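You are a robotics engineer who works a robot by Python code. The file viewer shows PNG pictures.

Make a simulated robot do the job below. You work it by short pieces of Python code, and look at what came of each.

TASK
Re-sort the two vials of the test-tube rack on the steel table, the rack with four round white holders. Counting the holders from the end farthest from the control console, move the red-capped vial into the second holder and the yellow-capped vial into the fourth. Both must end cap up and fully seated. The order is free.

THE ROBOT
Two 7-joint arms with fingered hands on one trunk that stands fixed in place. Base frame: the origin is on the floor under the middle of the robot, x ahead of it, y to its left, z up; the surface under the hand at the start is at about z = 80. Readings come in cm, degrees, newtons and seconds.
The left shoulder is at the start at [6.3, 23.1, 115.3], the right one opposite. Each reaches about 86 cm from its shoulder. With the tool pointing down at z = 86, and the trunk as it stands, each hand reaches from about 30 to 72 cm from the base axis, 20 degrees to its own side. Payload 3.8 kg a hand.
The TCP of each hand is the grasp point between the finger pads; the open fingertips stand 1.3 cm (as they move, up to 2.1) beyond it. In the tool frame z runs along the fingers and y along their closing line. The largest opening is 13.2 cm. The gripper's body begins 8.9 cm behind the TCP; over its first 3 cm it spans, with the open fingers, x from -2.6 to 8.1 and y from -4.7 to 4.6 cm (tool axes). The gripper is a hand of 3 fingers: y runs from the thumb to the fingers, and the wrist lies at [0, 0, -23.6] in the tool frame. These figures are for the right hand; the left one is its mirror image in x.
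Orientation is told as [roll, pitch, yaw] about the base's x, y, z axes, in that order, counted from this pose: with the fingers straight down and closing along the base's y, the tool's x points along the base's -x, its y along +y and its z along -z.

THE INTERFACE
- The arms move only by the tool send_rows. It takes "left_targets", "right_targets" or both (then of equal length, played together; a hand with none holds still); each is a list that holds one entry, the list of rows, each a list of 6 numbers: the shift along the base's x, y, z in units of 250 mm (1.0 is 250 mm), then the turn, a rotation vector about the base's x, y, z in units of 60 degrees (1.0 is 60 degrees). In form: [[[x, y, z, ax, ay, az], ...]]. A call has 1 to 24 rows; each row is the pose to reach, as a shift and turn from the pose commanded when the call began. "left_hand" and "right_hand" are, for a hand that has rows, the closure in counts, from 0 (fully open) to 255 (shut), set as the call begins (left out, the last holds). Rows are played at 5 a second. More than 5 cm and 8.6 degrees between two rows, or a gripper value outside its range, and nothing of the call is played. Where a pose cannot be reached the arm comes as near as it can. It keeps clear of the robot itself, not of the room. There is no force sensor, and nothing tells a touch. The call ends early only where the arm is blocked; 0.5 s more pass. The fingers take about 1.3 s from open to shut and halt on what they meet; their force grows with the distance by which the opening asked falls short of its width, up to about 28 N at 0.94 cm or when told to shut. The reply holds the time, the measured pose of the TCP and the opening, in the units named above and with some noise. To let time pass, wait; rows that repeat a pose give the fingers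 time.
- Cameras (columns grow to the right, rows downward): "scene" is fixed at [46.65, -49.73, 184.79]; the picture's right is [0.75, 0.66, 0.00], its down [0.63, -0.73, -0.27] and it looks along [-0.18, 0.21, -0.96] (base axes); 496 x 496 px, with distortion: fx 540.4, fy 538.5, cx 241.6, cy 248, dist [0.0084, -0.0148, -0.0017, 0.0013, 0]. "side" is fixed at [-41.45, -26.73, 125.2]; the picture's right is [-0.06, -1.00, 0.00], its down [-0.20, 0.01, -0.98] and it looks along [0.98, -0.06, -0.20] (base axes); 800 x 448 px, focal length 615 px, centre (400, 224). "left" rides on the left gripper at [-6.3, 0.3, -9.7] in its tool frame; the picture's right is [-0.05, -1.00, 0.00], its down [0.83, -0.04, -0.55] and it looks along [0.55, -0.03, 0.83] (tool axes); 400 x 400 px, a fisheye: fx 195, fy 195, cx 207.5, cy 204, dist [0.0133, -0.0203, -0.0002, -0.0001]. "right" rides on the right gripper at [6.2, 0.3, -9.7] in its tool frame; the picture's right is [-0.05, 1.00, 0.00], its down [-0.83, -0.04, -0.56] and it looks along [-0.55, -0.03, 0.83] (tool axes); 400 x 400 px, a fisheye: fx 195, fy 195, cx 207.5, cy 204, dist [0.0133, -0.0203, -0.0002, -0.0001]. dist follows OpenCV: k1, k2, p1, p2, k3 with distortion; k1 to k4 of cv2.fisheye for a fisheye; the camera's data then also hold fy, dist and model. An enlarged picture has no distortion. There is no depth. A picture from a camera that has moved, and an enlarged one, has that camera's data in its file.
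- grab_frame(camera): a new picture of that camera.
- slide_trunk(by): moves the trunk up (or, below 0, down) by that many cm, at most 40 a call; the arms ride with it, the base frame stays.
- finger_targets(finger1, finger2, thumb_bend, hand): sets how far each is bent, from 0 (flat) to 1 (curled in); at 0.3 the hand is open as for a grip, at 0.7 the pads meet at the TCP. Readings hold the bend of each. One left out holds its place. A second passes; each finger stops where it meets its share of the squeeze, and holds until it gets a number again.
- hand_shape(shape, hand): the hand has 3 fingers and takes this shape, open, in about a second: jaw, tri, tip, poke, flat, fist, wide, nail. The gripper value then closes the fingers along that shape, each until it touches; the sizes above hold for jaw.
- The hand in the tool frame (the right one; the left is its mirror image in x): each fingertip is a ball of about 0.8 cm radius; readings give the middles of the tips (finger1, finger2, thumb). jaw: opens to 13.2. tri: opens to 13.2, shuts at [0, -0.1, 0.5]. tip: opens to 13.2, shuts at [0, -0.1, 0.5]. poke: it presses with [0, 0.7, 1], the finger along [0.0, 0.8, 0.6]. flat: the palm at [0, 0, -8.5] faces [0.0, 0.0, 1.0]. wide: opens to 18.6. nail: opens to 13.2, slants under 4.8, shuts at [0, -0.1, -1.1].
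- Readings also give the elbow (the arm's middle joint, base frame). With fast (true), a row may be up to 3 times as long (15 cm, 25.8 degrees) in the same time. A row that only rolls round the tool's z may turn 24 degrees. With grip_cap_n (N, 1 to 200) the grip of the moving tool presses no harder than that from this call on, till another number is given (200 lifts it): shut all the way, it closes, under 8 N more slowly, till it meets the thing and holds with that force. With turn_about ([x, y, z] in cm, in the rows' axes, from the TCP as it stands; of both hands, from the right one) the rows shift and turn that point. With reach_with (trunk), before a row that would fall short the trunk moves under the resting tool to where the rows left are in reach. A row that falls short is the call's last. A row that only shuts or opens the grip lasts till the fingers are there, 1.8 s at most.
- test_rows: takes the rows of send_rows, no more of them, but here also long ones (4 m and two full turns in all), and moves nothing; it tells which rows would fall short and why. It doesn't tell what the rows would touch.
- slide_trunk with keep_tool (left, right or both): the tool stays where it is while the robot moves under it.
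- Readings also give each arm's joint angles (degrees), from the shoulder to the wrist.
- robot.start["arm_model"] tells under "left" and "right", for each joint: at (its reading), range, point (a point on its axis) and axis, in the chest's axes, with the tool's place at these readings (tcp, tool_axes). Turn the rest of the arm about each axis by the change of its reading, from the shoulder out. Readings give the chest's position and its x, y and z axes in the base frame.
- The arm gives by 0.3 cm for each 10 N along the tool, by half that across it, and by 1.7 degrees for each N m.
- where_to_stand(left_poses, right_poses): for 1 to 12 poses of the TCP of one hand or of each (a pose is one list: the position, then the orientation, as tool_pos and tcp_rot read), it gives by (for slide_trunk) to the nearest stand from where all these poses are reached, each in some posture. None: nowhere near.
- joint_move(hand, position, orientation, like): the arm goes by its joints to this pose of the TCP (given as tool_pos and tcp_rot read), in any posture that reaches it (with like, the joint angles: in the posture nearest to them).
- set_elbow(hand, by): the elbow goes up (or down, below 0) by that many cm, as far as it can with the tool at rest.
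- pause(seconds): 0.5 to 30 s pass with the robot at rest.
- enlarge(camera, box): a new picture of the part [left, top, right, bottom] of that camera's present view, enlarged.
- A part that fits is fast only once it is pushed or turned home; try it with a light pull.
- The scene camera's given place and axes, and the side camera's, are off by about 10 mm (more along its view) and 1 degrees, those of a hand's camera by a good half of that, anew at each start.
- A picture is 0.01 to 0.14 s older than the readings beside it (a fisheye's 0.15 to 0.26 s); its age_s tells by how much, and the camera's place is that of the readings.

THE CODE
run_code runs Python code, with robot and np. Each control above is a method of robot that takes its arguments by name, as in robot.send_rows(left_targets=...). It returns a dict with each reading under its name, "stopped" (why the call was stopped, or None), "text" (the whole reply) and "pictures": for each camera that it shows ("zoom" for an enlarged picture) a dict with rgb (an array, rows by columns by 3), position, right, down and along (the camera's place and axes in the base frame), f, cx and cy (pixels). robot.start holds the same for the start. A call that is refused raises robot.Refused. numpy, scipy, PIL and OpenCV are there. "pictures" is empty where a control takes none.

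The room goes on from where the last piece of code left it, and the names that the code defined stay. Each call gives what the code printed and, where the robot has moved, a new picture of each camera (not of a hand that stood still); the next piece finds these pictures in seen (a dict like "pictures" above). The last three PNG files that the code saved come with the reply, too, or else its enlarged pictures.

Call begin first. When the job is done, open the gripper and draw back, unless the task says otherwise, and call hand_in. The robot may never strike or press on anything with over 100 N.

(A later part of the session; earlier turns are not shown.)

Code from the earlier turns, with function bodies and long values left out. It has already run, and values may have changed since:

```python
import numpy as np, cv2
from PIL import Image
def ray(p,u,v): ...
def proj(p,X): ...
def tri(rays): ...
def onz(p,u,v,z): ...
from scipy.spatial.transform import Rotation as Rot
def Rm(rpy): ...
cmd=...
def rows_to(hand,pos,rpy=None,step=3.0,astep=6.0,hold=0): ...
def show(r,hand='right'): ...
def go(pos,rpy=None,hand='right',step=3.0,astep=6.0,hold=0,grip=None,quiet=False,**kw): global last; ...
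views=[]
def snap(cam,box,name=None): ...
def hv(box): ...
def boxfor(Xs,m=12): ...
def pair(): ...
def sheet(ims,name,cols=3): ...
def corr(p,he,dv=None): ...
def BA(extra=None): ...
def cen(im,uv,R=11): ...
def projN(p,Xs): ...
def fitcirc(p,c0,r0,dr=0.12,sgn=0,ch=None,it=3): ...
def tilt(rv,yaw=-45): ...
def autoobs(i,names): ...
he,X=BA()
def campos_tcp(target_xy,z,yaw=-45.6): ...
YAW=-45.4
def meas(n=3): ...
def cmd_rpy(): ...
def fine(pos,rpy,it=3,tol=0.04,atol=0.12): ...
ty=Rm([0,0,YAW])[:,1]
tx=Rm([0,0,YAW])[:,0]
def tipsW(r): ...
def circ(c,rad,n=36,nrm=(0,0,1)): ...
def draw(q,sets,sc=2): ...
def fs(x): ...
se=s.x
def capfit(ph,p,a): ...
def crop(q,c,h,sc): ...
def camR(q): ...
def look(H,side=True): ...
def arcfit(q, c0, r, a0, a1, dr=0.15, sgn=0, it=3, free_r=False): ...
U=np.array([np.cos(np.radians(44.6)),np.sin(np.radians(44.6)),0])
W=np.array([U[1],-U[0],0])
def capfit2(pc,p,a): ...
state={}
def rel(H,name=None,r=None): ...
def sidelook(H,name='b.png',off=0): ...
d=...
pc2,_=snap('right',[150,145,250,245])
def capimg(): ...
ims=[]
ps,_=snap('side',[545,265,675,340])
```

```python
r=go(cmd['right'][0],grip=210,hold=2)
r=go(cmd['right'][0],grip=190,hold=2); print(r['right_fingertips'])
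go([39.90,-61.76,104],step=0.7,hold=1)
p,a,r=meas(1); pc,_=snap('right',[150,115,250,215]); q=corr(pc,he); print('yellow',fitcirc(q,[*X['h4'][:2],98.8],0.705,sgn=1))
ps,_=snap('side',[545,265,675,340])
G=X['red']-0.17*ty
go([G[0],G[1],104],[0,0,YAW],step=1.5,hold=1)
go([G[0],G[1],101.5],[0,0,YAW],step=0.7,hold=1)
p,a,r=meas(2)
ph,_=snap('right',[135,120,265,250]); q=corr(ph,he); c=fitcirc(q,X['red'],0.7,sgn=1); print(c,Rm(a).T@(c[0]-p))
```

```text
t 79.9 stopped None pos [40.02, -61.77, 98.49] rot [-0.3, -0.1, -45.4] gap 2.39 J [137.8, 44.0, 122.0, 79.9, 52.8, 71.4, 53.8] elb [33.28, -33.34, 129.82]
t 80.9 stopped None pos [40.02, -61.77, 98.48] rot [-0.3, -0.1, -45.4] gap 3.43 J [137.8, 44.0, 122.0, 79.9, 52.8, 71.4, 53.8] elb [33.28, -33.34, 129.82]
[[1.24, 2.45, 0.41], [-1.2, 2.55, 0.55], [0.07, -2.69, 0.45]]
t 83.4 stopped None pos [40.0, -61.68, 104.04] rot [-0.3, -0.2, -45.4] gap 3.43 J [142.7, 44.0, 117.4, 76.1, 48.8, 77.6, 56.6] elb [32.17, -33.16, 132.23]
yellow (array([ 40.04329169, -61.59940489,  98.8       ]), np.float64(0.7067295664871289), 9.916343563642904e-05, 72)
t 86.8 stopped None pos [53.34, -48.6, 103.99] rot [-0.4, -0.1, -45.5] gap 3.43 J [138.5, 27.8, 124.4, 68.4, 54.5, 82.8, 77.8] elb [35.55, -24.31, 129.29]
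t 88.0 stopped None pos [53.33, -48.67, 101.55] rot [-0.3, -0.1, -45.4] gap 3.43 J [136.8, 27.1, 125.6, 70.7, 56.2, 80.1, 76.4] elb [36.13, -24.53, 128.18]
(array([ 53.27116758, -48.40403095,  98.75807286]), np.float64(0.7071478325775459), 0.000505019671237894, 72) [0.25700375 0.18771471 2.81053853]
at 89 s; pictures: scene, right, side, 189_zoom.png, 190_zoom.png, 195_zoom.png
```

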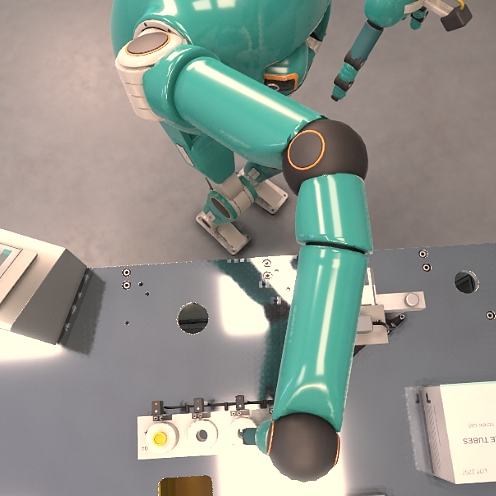

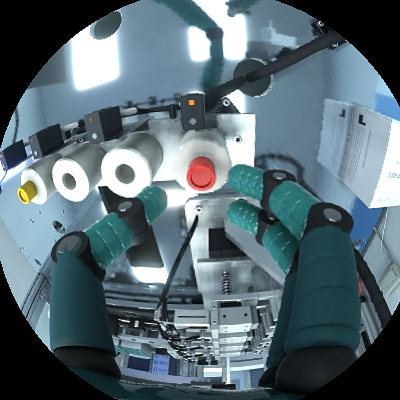

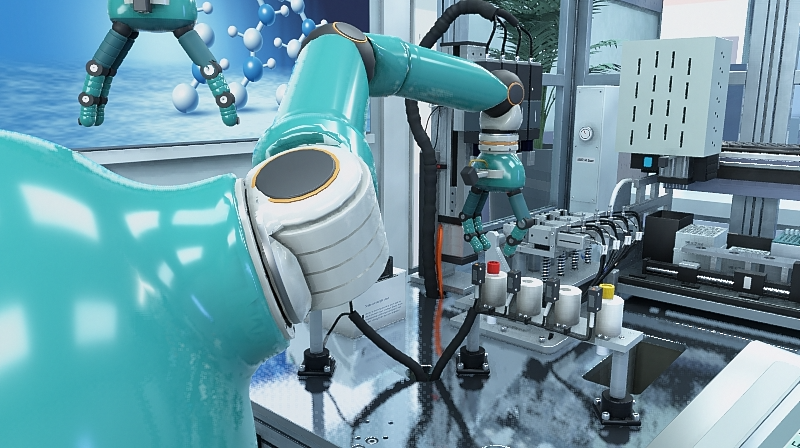

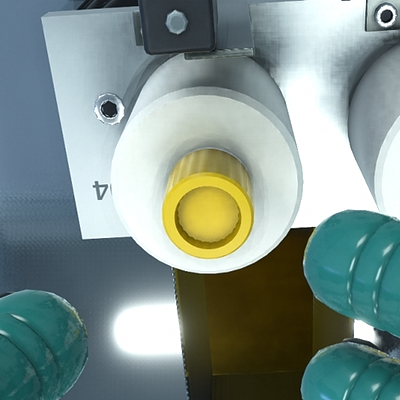

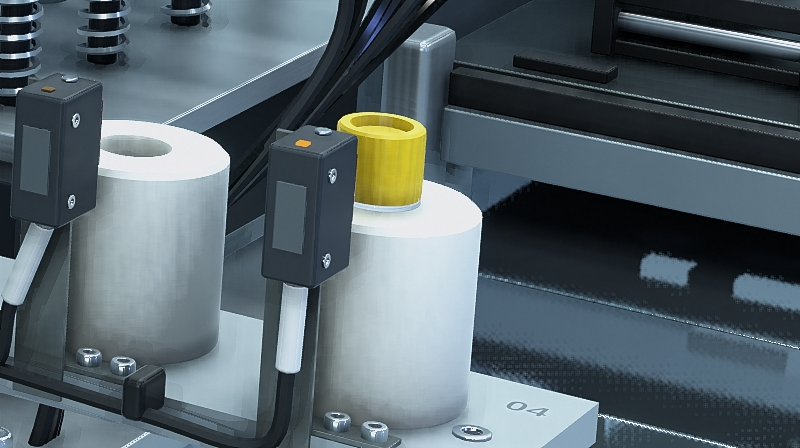

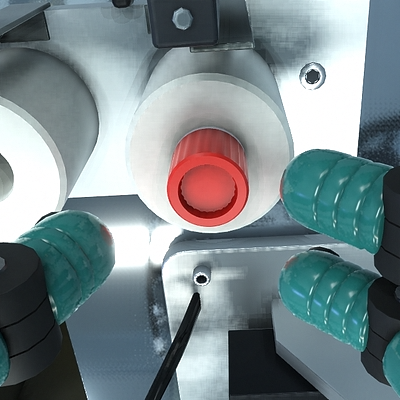

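```python
Ms=[];offs=[]
for v in views:
    q_=corr(v['p'],he); Rt=Rm(v['rot']); Ms.append(Rt.T@camR(q_)); offs.append(Rt.T@(q_['position']-v['pos']))
M=Rot.from_matrix(np.array(Ms)).mean().as_matrix(); OFF=np.mean(offs,0); print(OFF,np.std(offs,0))
def intool(q,Xw): return M@camR(q).T@(Xw-q['position'])+OFF
ct=intool(q,c[0]); print(ct,cmd['right'][0])
e=ct[0]*tx+(ct[1]-0.17)*ty
go([*(cmd['right'][0]+e*0.8)[:2],98.45],step=0.5,hold=1)
p,a,r=meas(2)
ph,_=snap('right',[135,130,265,260]); q=corr(ph,he); c=fitcirc(q,X['red'],0.7,sgn=1); print(c,intool(q,c[0]))
ps,_=snap('side',[440,230,560,300])
```

```text
[ 5.7144855   0.88823725 -8.854203  ] [0.06407825 0.11510819 0.0891403 ]
[0.14159256 0.19900911 2.73899717] [ 53.16954533 -48.63742686 101.5       ]
t 90.9 stopped None pos [53.19, -48.43, 98.54] rot [-0.3, -0.1, -45.4] gap 3.43 J [134.6, 26.1, 127.1, 73.1, 58.3, 77.0, 75.0] elb [36.27, -23.9, 127.41]
(array([ 53.27951809, -48.41139938,  98.75807286]), np.float64(0.7021505086895126), 0.00017867934133219965, 72) [ 0.00864178  0.15704502 -0.21160088]
at 92 s; pictures: scene, right, side, 200_zoom.png, 201_zoom.png
```

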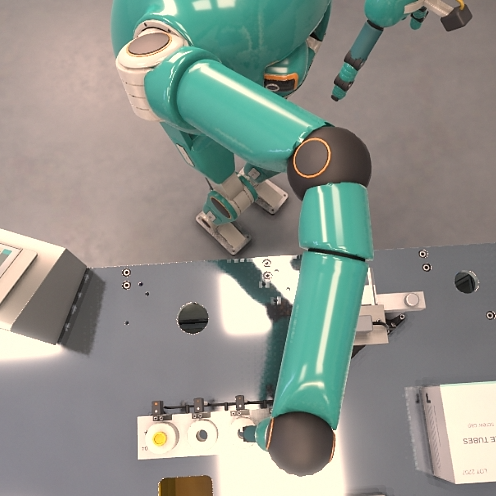

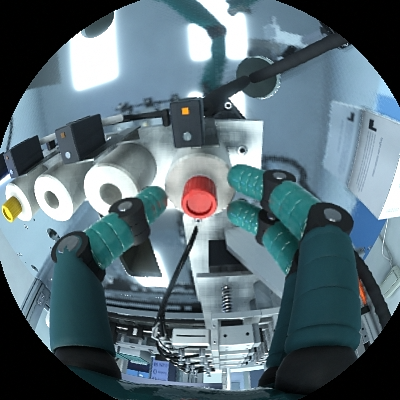

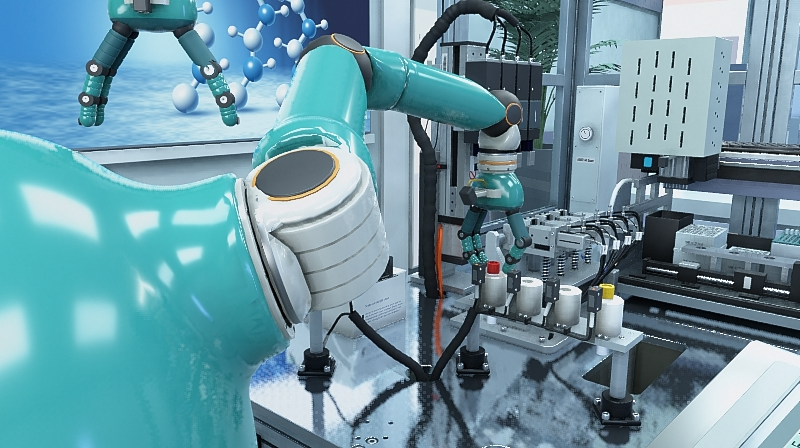

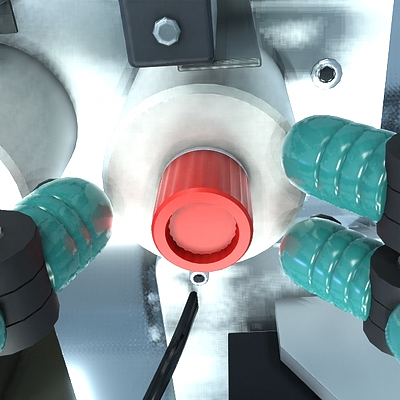

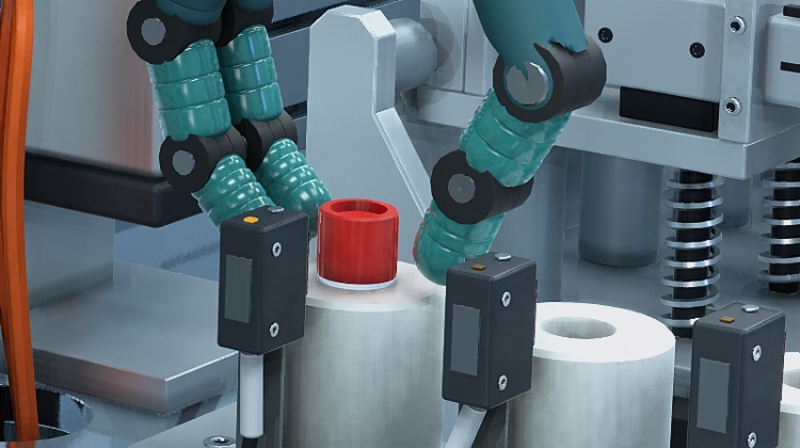

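```python
r=go(cmd['right'][0],grip=205,hold=2,grip_cap_n=7)
r=go(cmd['right'][0],grip=255,hold=6,grip_cap_n=7); print(r['right_fingertips'])
r=go(cmd['right'][0],grip=255,hold=3,grip_cap_n=10)
ims=[capimg()['rgb']]
assert 0.9<r['right_finger_gap']<1.5
go([*cmd['right'][0][:2],102.4],step=0.4,hold=1); robot.pause(seconds=0.5); ims.append(capimg()['rgb'])
sheet(ims,'a.png',2)
ps,_=snap('side',[430,225,570,330]); Image.fromarray(ps['rgb']).save('b.png')
```

```text
t 93.6 stopped None pos [53.2, -48.43, 98.57] rot [-0.3, -0.1, -45.4] gap 2.67 J [134.6, 26.1, 127.1, 73.0, 58.2, 77.1, 75.0] elb [36.27, -23.9, 127.41]
t 95.6 stopped None pos [53.19, -48.44, 98.57] rot [-0.3, -0.1, -45.4] gap 1.2 J [134.6, 26.1, 127.1, 73.0, 58.2, 77.1, 75.0] elb [36.27, -23.9, 127.41]
[[1.16, 1.49, 0.54], [-1.2, 1.52, 0.52], [0.02, -1.39, 0.39]]
t 96.6 stopped None pos [53.19, -48.44, 98.56] rot [-0.3, -0.1, -45.4] gap 1.25 J [134.6, 26.1, 127.1, 73.1, 58.2, 77.0, 74.9] elb [36.27, -23.9, 127.41]
t 99.2 stopped None pos [53.16, -48.46, 102.47] rot [-0.3, -0.1, -45.4] gap 1.16 J [138.9, 27.5, 125.3, 70.5, 54.6, 80.9, 76.8] elb [35.97, -24.35, 128.83]
at 100 s; pictures: scene, right, side, a.png, b.png
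```

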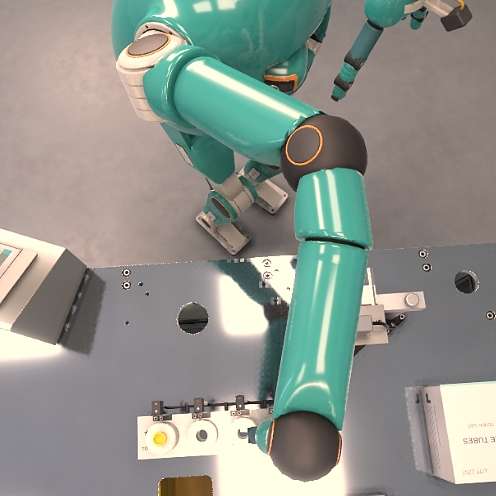

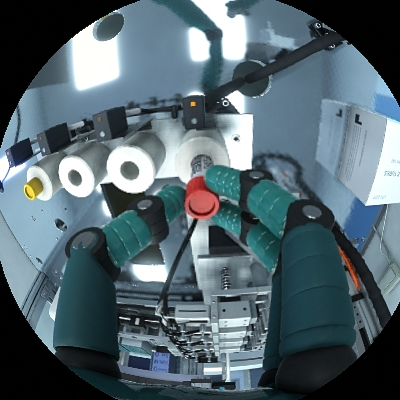

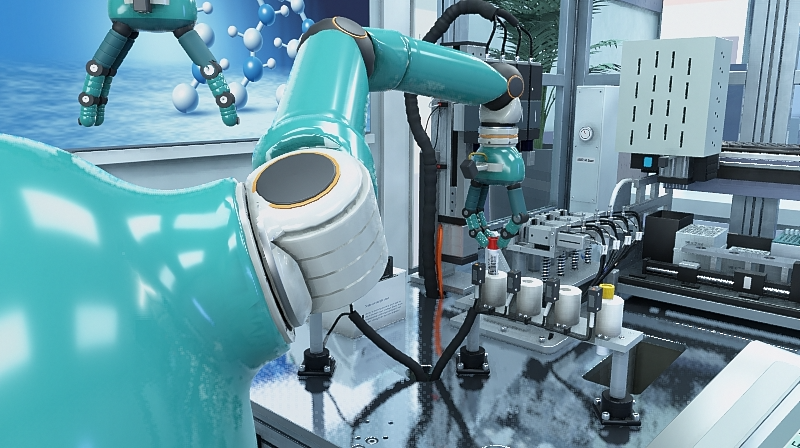

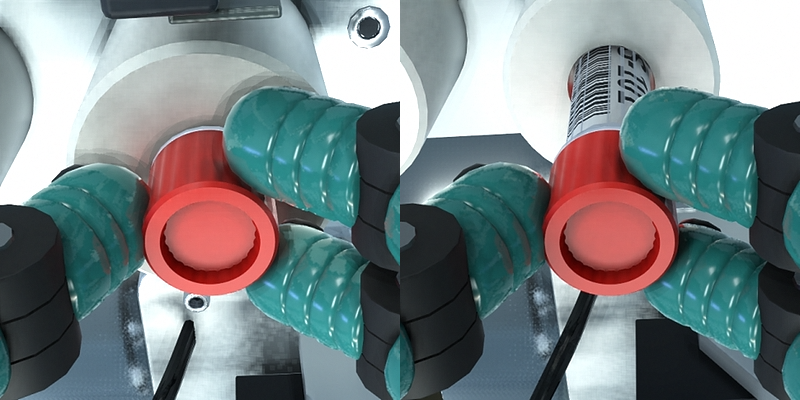

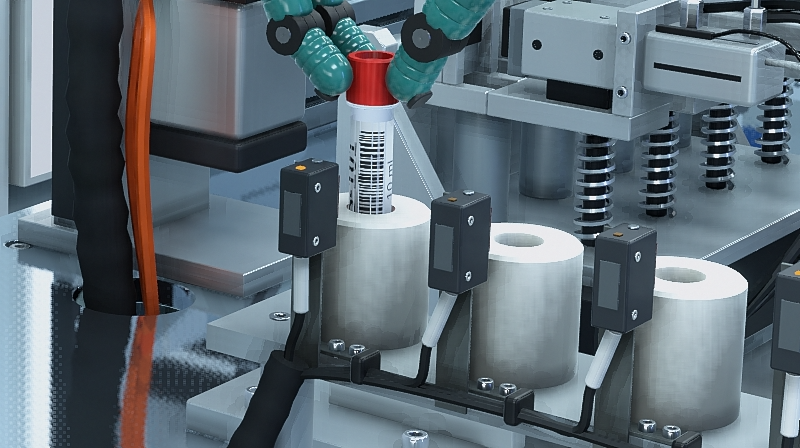

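```python
go([cmd['right'][0][0],cmd['right'][0][1]-0.05,109.3],step=0.5,hold=1)
p,a,r=meas(2); print(p,a)
ph,_=snap('right',[160,110,240,190]); ps,_=snap('side',[435,190,555,295])
```

```text
t 102.9 stopped None pos [53.1, -48.7, 109.39] rot [-0.3, -0.1, -45.4] gap 1.2 J [142.4, 29.9, 120.7, 62.5, 52.0, 89.8, 80.0] elb [34.65, -25.65, 131.27]
[ 53.1   -48.69  109.385] [ -0.3   -0.05 -45.4 ]
at 104 s; pictures: scene, right, side, 215_zoom.png, 216_zoom.png
```

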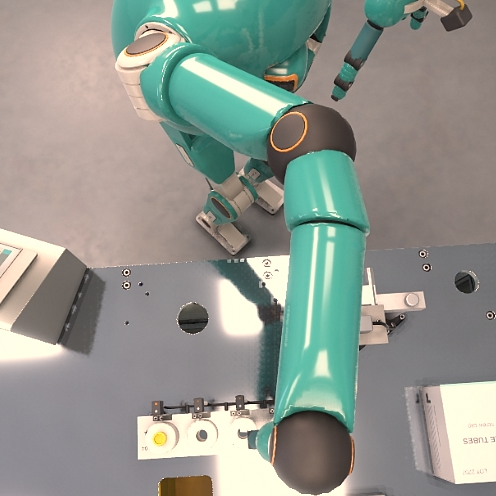

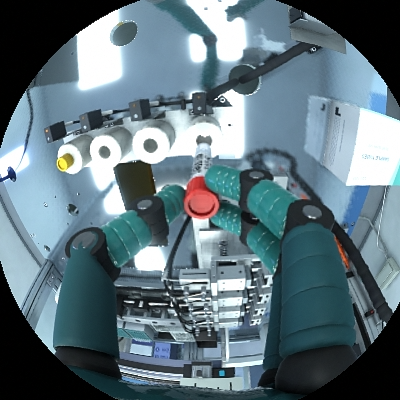

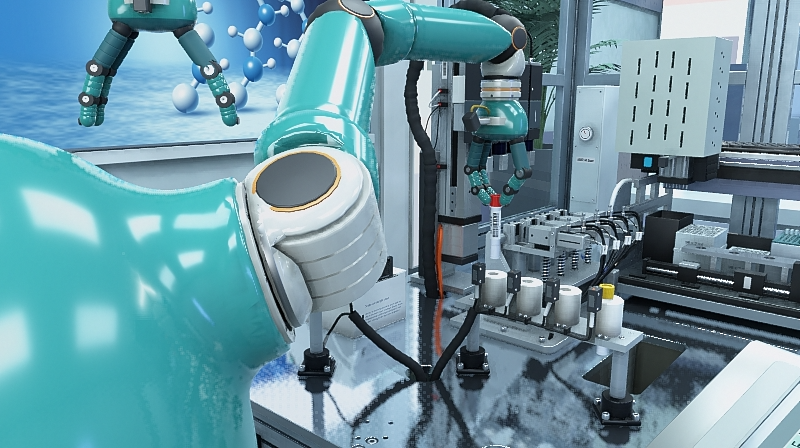

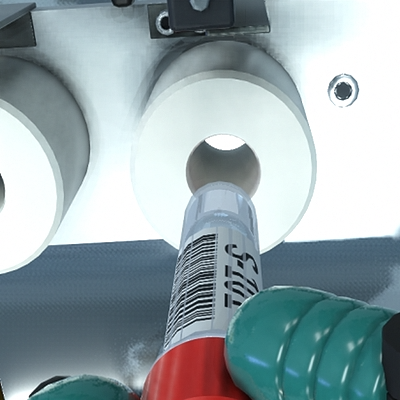

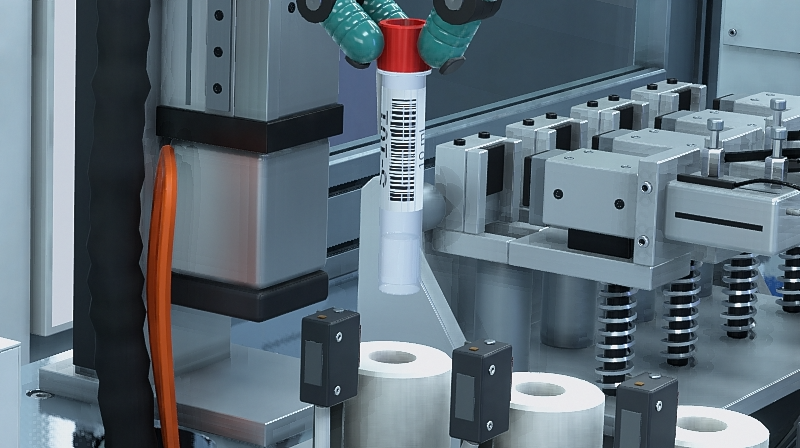

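```python
qh=corr(ph,he); qs=corr(ps,se)
Bt,res=tri([ray(qh,220.5,217),ray(qs,399,289)]); print(Bt,res,intool(qh,Bt))
d=X['h2']-Bt; d[2]=0
go(cmd['right'][0]+d,step=0.8,hold=1)
go(cmd['right'][0]+[0,0,-1.6],step=0.4,hold=1)
state.clear(); state['db']=np.zeros(3)
ims=[]
for k in range(3):
    rel(X['h2']); ims.append(state['im']); robot.pause(seconds=1.0)
sheet(ims,'a.png',3); sidelook(X['h2'])
```

```text
[ 53.44254581 -48.6734375   99.56149656] [0.05, 0.05] [-0.16832444  0.20758558  9.89065825]
t 105.8 stopped None pos [48.61, -52.89, 109.45] rot [-0.2, -0.1, -45.3] gap 1.2 J [145.4, 33.6, 119.1, 68.7, 48.8, 86.7, 72.3] elb [33.17, -27.18, 132.91]
t 106.8 stopped None pos [48.52, -52.8, 107.82] rot [-0.2, 0.0, -45.3] gap 1.2 J [144.4, 32.8, 119.8, 70.9, 49.8, 84.7, 71.3] elb [33.77, -27.0, 132.28]
t 107.3 tcp [ 48.51 -52.8  107.83] [-0.3, 0.0, -45.3] | bottom-hole u 0.12 w -0.14 z 1.06 (fit 0.000,0.000,50) | bottom-cap u 0.11 w 0.29 z -10.26 (fit 0.020,50) | hole off [0.01 0.1  0.  ]
t 108.8 tcp [ 48.51 -52.8  107.83] [-0.3, 0.0, -45.3] | bottom-hole u 0.14 w -0.38 z 1.06 (fit 0.008,0.022,50) | bottom-cap u 0.06 w 0.03 z -10.34 (fit 0.019,50) | hole off [-0.03  0.1   0.  ]
t 110.3 tcp [ 48.51 -52.8  107.83] [-0.3, 0.0, -45.3] | bottom-hole u 0.07 w -0.21 z 1.06 (fit 0.001,0.000,50) | bottom-cap u 0.07 w 0.10 z -10.12 (fit 0.022,50) | hole off [0.01 0.1  0.  ]
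at 111 s; pictures: scene, right, side, a.png, b.png
```

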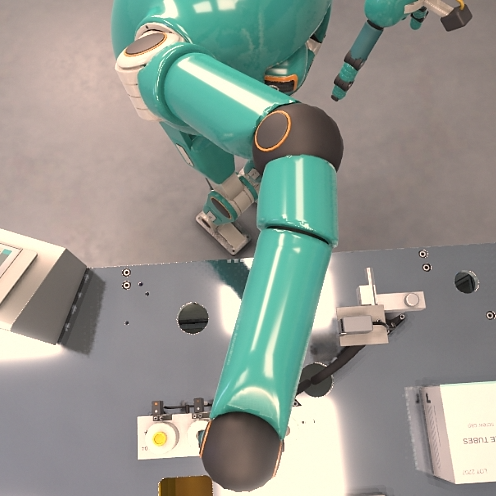

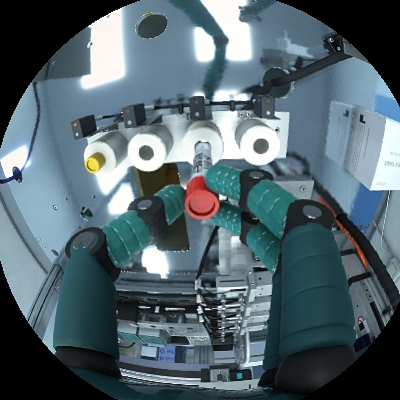

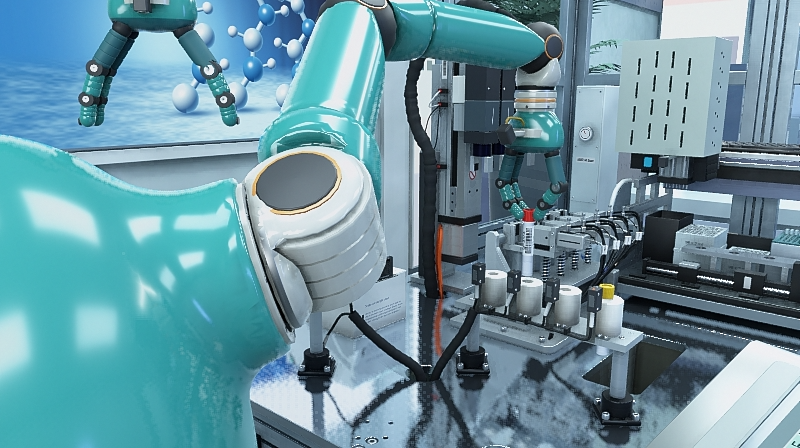

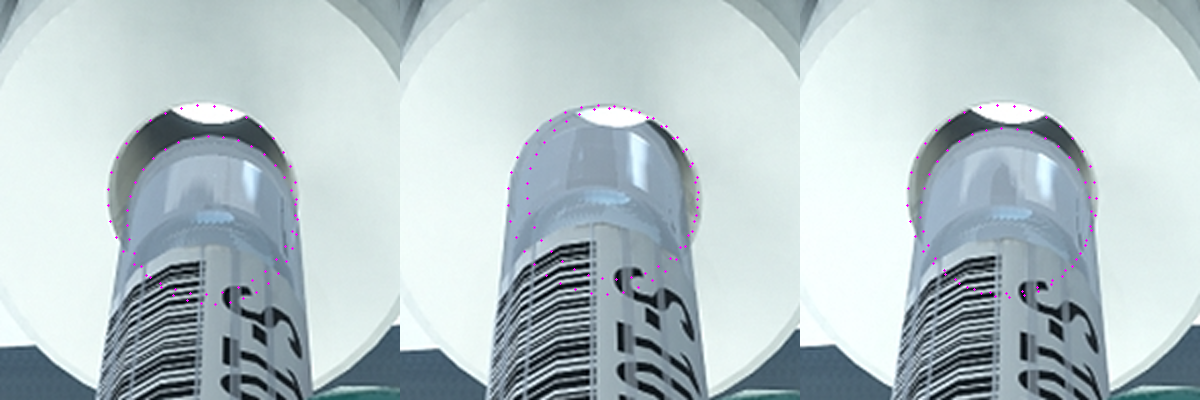

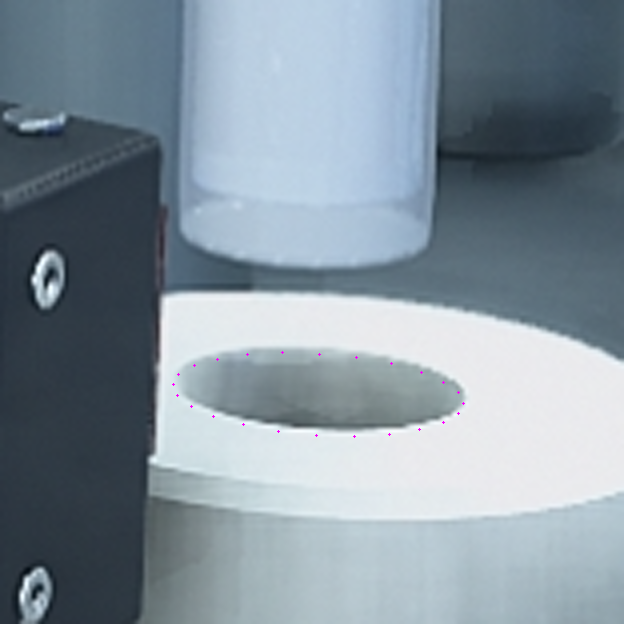

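```python
d,ax=rel(X['h2'])
go(cmd['right'][0]+0.19*W-0.08*U+[0,0,-0.7],step=0.3,hold=1); state['db']=np.zeros(3)
ims=[]
for k in range(4):
    d,ax=rel(X['h2']); ims.append(state['im'])
sheet(ims,'a.png',4); sidelook(X['h2'])
```

```text
t 111.8 tcp [ 48.51 -52.8  107.83] [-0.3, 0.0, -45.3] | bottom-hole u 0.07 w -0.21 z 1.06 (fit 0.000,0.000,50) | bottom-cap u 0.07 w 0.09 z -10.11 (fit 0.019,50) | hole off [0.01 0.1  0.  ]
t 112.7 stopped None pos [48.86, -53.03, 107.11] rot [-0.3, 0.0, -45.3] gap 1.17 J [143.6, 33.0, 120.2, 71.0, 50.3, 84.0, 71.0] elb [33.87, -27.13, 131.75]
t 113.2 tcp [ 48.85 -53.04 107.13] [-0.3, 0.0, -45.3] | bottom-hole u -0.04 w -0.01 z 0.36 (fit 0.008,0.000,50) | bottom-cap u 0.14 w -0.26 z -10.15 (fit 0.022,50) | hole off [0.05 0.15 0.  ]
t 113.7 tcp [ 48.86 -53.03 107.14] [-0.3, 0.0, -45.3] | bottom-hole u -0.03 w -0.01 z 0.37 (fit 0.001,0.000,50) | bottom-cap u -0.05 w -0.04 z -10.18 (fit 0.017,49) | hole off [0.04 0.16 0.  ]
t 114.2 tcp [ 48.86 -53.03 107.14] [-0.3, 0.0, -45.3] | bottom-hole u -0.03 w -0.00 z 0.37 (fit 0.000,0.000,50) | bottom-cap u -0.00 w -0.20 z -10.00 (fit 0.018,49) | hole off [0.04 0.16 0.  ]
t 114.8 tcp [ 48.86 -53.03 107.14] [-0.3, 0.0, -45.3] | bottom-hole u -0.03 w -0.00 z 0.37 (fit 0.000,0.000,50) | bottom-cap u -0.04 w -0.16 z -10.03 (fit 0.016,49) | hole off [0.04 0.16 0.  ]
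at 115 s; pictures: scene, right, side, a.png, b.png
```

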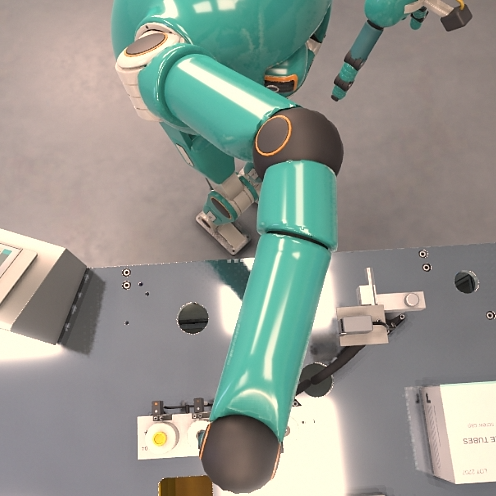

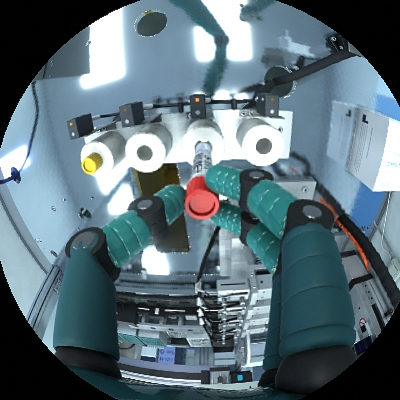

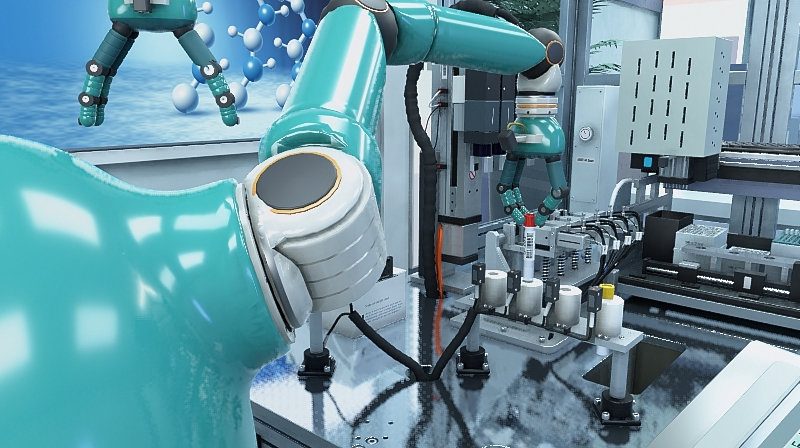

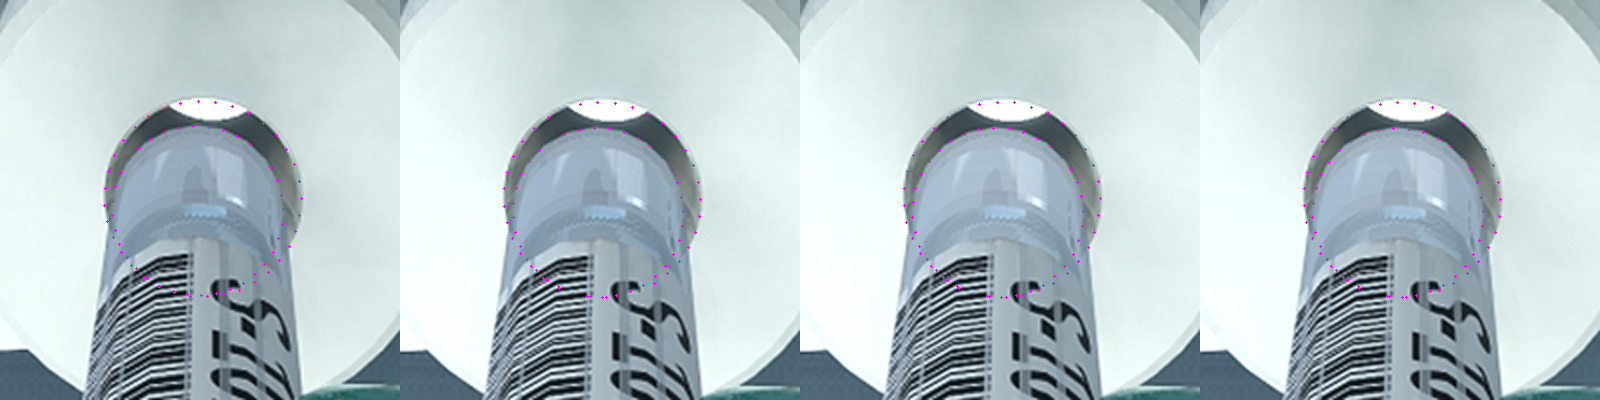

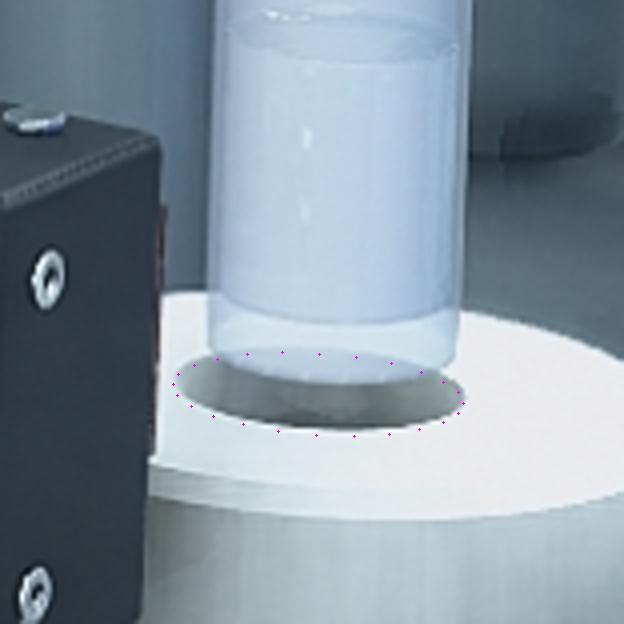

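```python
go(cmd['right'][0]+[0.02,0.06,-0.12],hold=1)
d,ax=rel(X['h2'])
if np.hypot(d[0],d[1])<0.1:
    go(cmd['right'][0]+[0,0,-0.8],step=0.15,hold=1)
    d,ax=rel(X['h2'])
Image.fromarray(state['im']).save('a.png')
sidelook(X['h2'])
Image.fromarray(capimg()['rgb']).save('c.png'); print(cmd['right'][0])
```

```text
t 115.2 stopped None pos [48.55, -52.96, 107.06] rot [-0.4, -0.1, -45.6] gap 1.17 J [143.6, 32.8, 120.3, 71.5, 50.4, 83.8, 70.8] elb [33.58, -27.11, 132.04]
t 115.7 tcp [ 48.57 -52.95 107.08] [-0.2, -0.1, -45.4] | bottom-hole u -0.02 w -0.12 z 0.31 (fit 0.000,0.001,50) | bottom-cap u 0.05 w 0.22 z -10.29 (fit 0.017,48) | hole off [0.07 0.06 0.  ]
[ 48.60865048 -52.92972571 106.88      ]
at 116 s; pictures: scene, side, a.png, b.png, c.png
```

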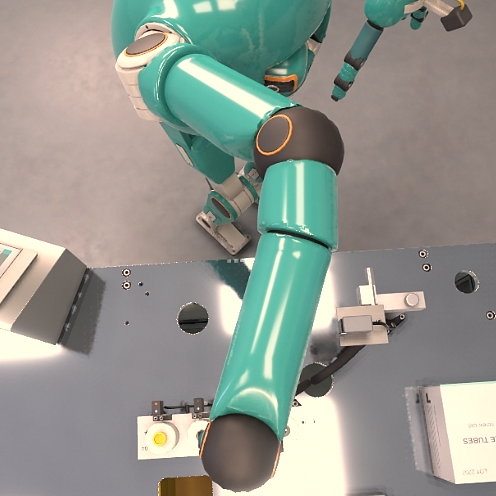

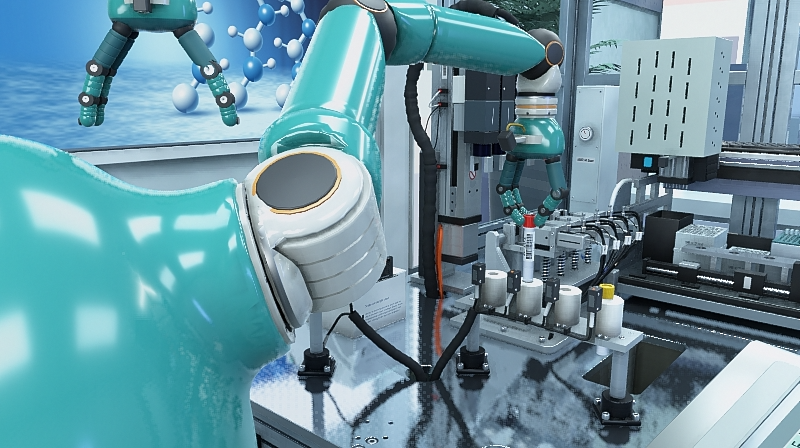

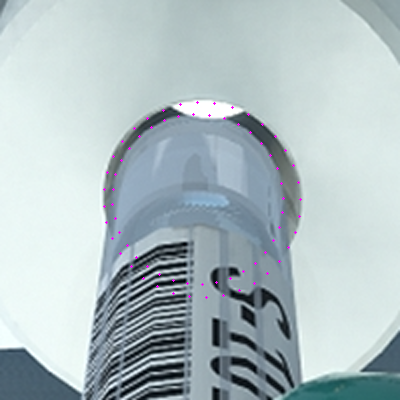

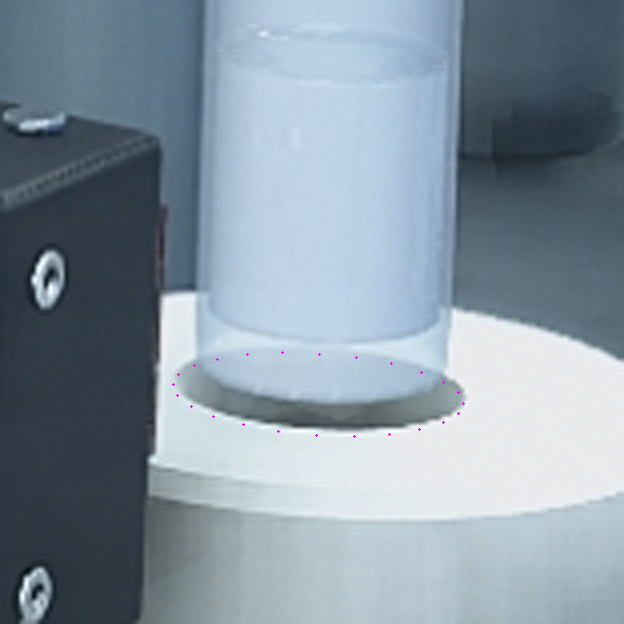

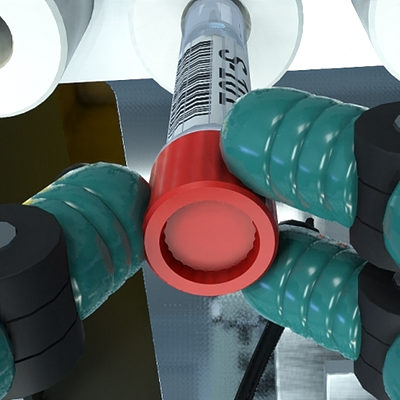

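```python
go(cmd['right'][0]+[0.04,0,-0.7],step=0.15,hold=1)
robot.pause(seconds=0.5)
sidelook(X['h2'])
Image.fromarray(capimg()['rgb']).save('c.png')
```

```text
t 117.1 stopped None pos [48.66, -52.93, 106.21] rot [-0.2, -0.2, -45.4] gap 1.17 J [143.1, 32.7, 120.7, 72.1, 50.9, 83.0, 70.5] elb [33.97, -26.65, 131.8]
at 118 s; pictures: scene, right, side, b.png, c.png
```

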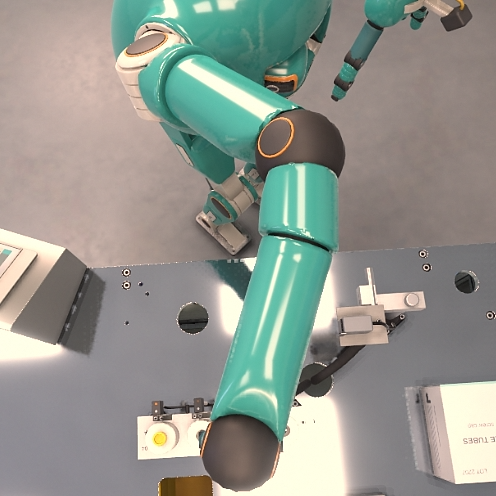

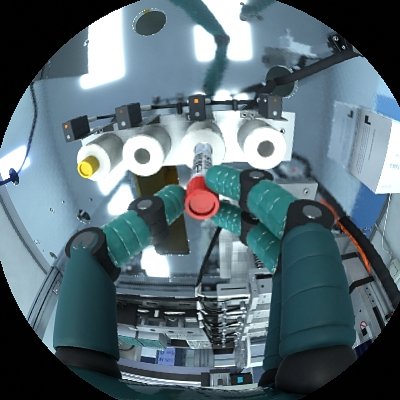

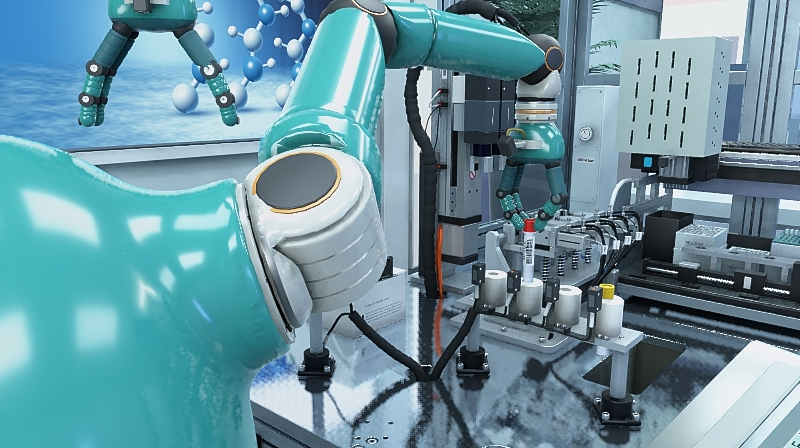

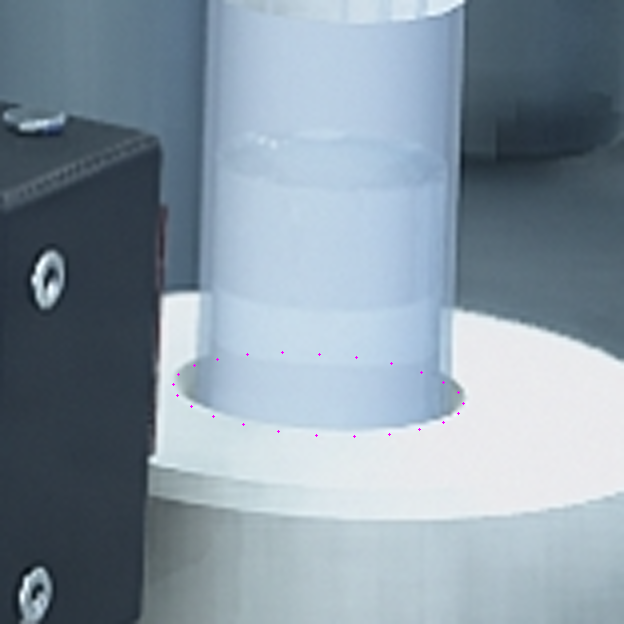

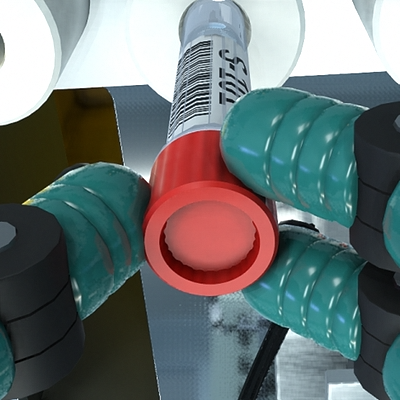

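```python
ims=[]
for z in (104.5,102,99.6):
    go([48.67,-52.95,z],step=0.3,hold=1); robot.pause(seconds=0.5); ims.append(capimg()['rgb'])
sheet(ims,'a.png',3)
ps,_=snap('side',[460,245,610,365]); Image.fromarray(ps['rgb']).save('b.png')
```

```text
t 119.1 stopped None pos [48.77, -52.78, 104.56] rot [-0.2, -0.1, -45.4] gap 1.17 J [141.8, 32.0, 121.6, 73.8, 52.1, 81.1, 69.7] elb [34.36, -26.74, 130.89]
t 121.7 stopped None pos [48.78, -53.01, 102.02] rot [-0.2, -0.1, -45.4] gap 1.17 J [139.9, 31.6, 123.0, 75.7, 53.8, 78.5, 68.5] elb [34.96, -26.36, 129.83]
t 124.3 stopped None pos [48.67, -52.97, 99.58] rot [-0.2, -0.1, -45.4] gap 1.17 J [139.9, 32.0, 125.6, 77.7, 53.5, 75.0, 67.9] elb [35.51, -26.54, 128.93]
at 125 s; pictures: scene, right, side, a.png, b.png
```

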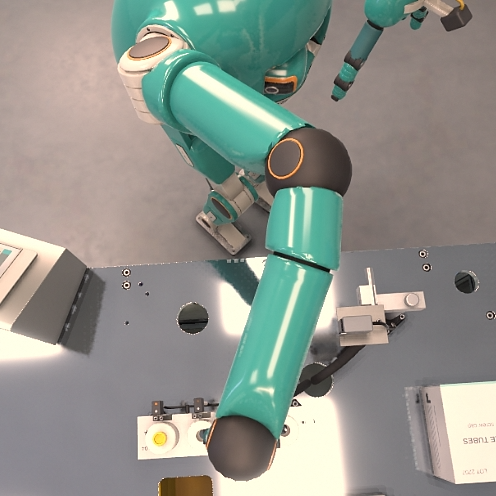

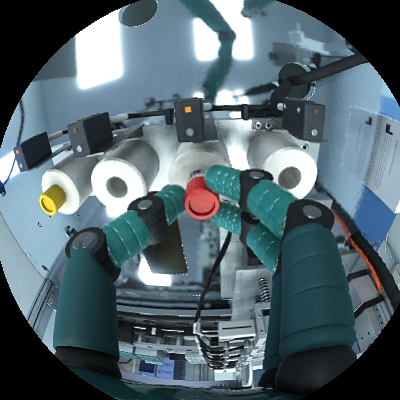

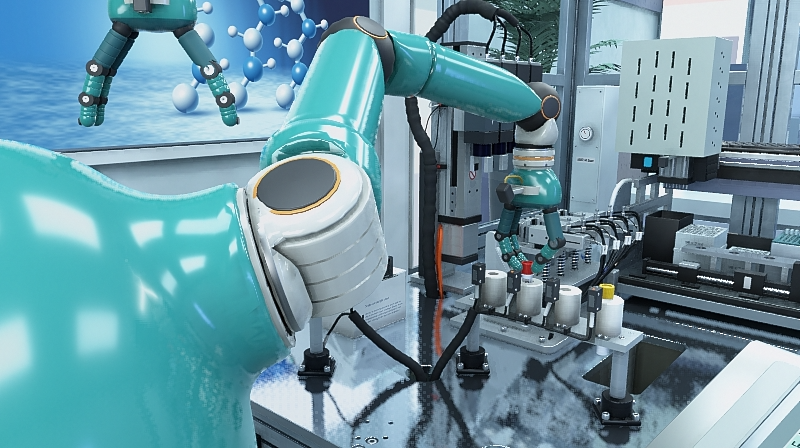

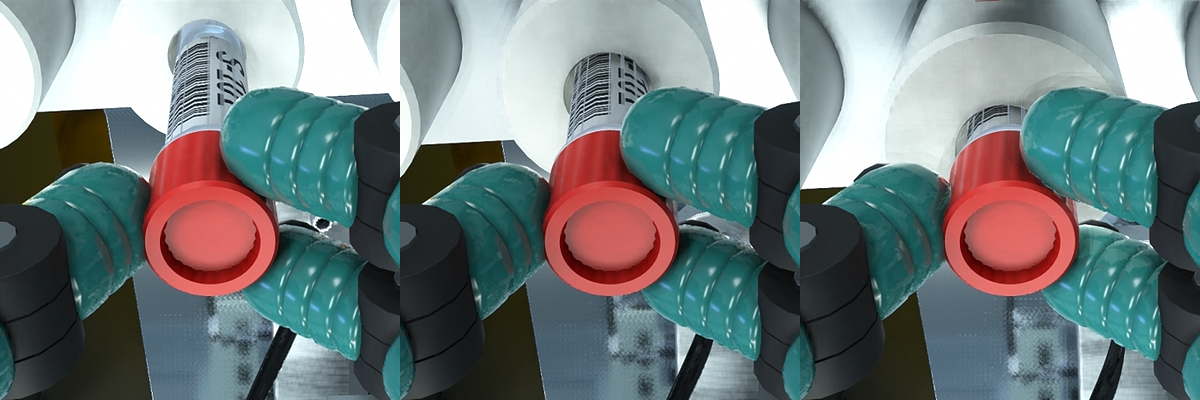

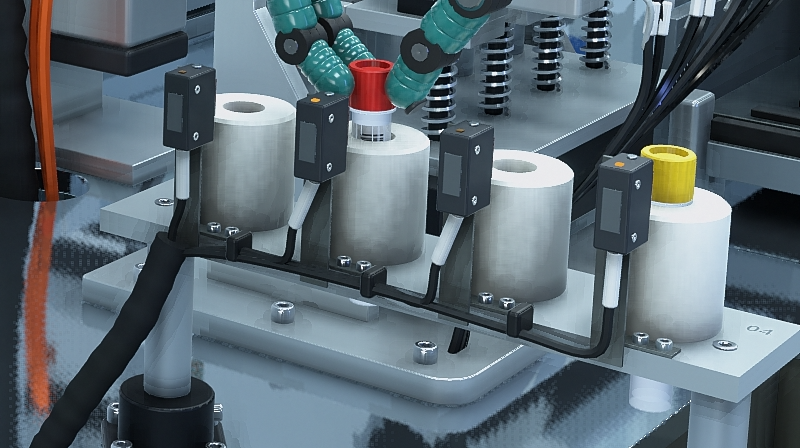

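```python
go([48.68,-52.96,98.48],step=0.2,hold=1); robot.pause(seconds=0.5)
r=go(cmd['right'][0],grip=210,hold=2)
r=go(cmd['right'][0],grip=190,hold=2)
go([48.68,-52.96,105],step=0.7,hold=1)
p,a,r=meas(1); pc,_=snap('right',[150,110,250,210]); q=corr(pc,he); print('red',fitcirc(q,[*X['h2'][:2],98.78],0.705,sgn=1),X['h2'])
go([48.68,-52.96,113],step=2,hold=1)
go([33,-45,118],[0,0,-30],step=2.5,grip=0,hold=2,grip_cap_n=200)
robot.pause(seconds=2)
ps,_=snap('side',[465,250,645,380]); pz,_=snap('scene',[120,360,340,496])
print('side before: red cap top / yellow cap top rows were 44, 94; expected now',proj(corr(ps,se),[*X['h2'][:2],98.78]),proj(corr(ps,se),[*X['h4'][:2],98.78]))
```

```text
t 126.5 stopped None pos [48.79, -53.03, 98.64] rot [-0.3, -0.1, -45.5] gap 1.17 J [139.0, 32.0, 126.2, 78.1, 54.3, 74.0, 67.5] elb [35.43, -26.92, 128.77]
t 128.6 stopped None pos [48.8, -53.02, 98.64] rot [-0.2, -0.1, -45.3] gap 2.21 J [139.0, 32.0, 126.2, 78.1, 54.3, 74.0, 67.5] elb [35.43, -26.92, 128.77]
t 129.8 stopped None pos [48.8, -53.02, 98.64] rot [-0.2, -0.1, -45.3] gap 3.17 J [139.0, 32.0, 126.2, 78.1, 54.3, 74.0, 67.5] elb [35.43, -26.92, 128.77]
t 132.2 stopped None pos [48.81, -52.93, 105.06] rot [-0.4, -0.1, -45.5] gap 3.17 J [143.0, 32.5, 121.0, 73.1, 51.4, 81.9, 70.0] elb [34.51, -26.99, 131.07]
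red (array([ 48.91119112, -52.82930721,  98.78      ]), np.float64(0.7130870656303504), 0.0003138231468013397, 72) [ 48.84821549 -52.88122829  96.96587574]
t 134.2 stopped None pos [48.66, -52.99, 112.97] rot [-0.3, -0.1, -45.5] gap 3.17 J [146.4, 35.2, 116.5, 62.9, 48.1, 92.0, 74.1] elb [32.63, -28.04, 133.49]
t 136.3 stopped None pos [32.92, -44.98, 118.0] rot [0.1, 0.0, -30.2] gap 13.16 J [156.8, 14.6, 96.3, 102.1, 45.3, 95.0, 34.1] elb [28.81, -15.65, 136.98]
side before: red cap top / yellow cap top rows were 44, 94; expected now [307.64447028  68.81764907] [579.80265784 124.79320173]
at 138 s; pictures: scene, right, side, 290_zoom.png, 294_zoom.png, 295_zoom.png
```

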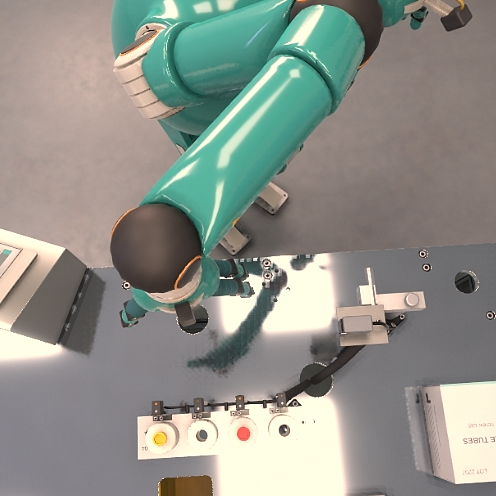

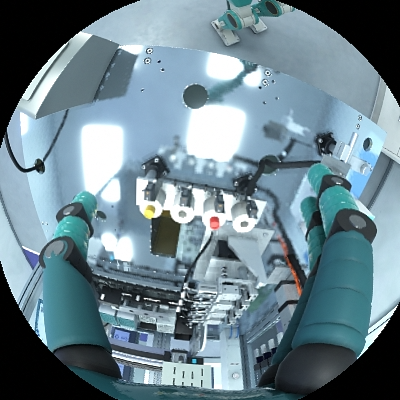

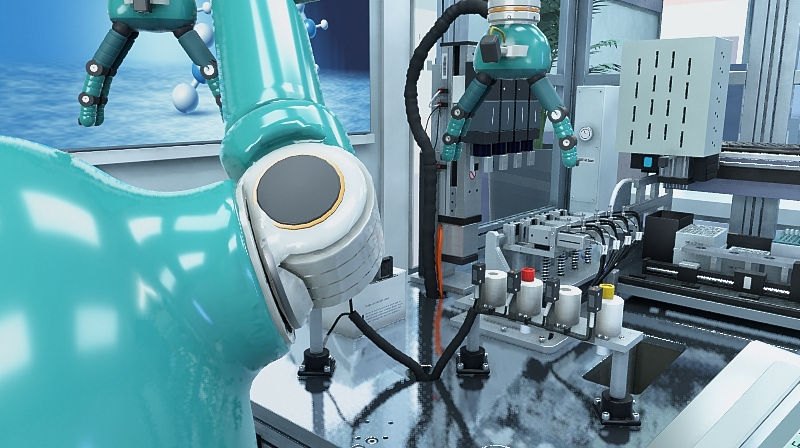

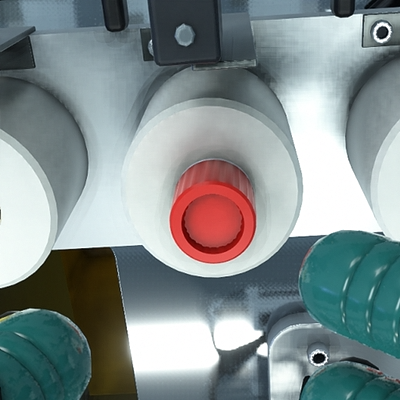

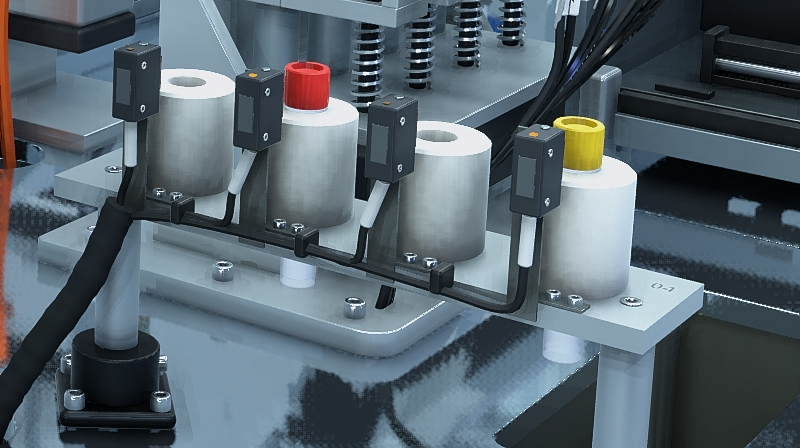

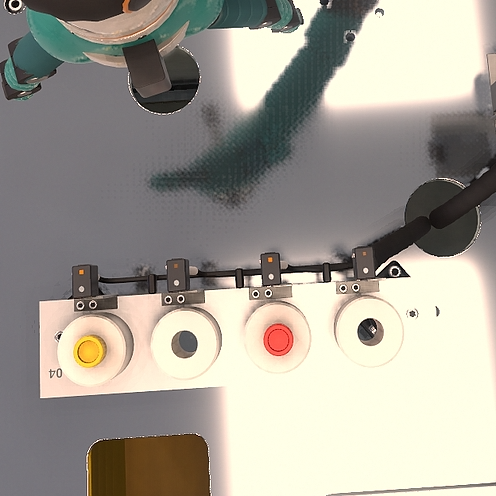

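Request:
hand_in()

```text
Handed in.
```

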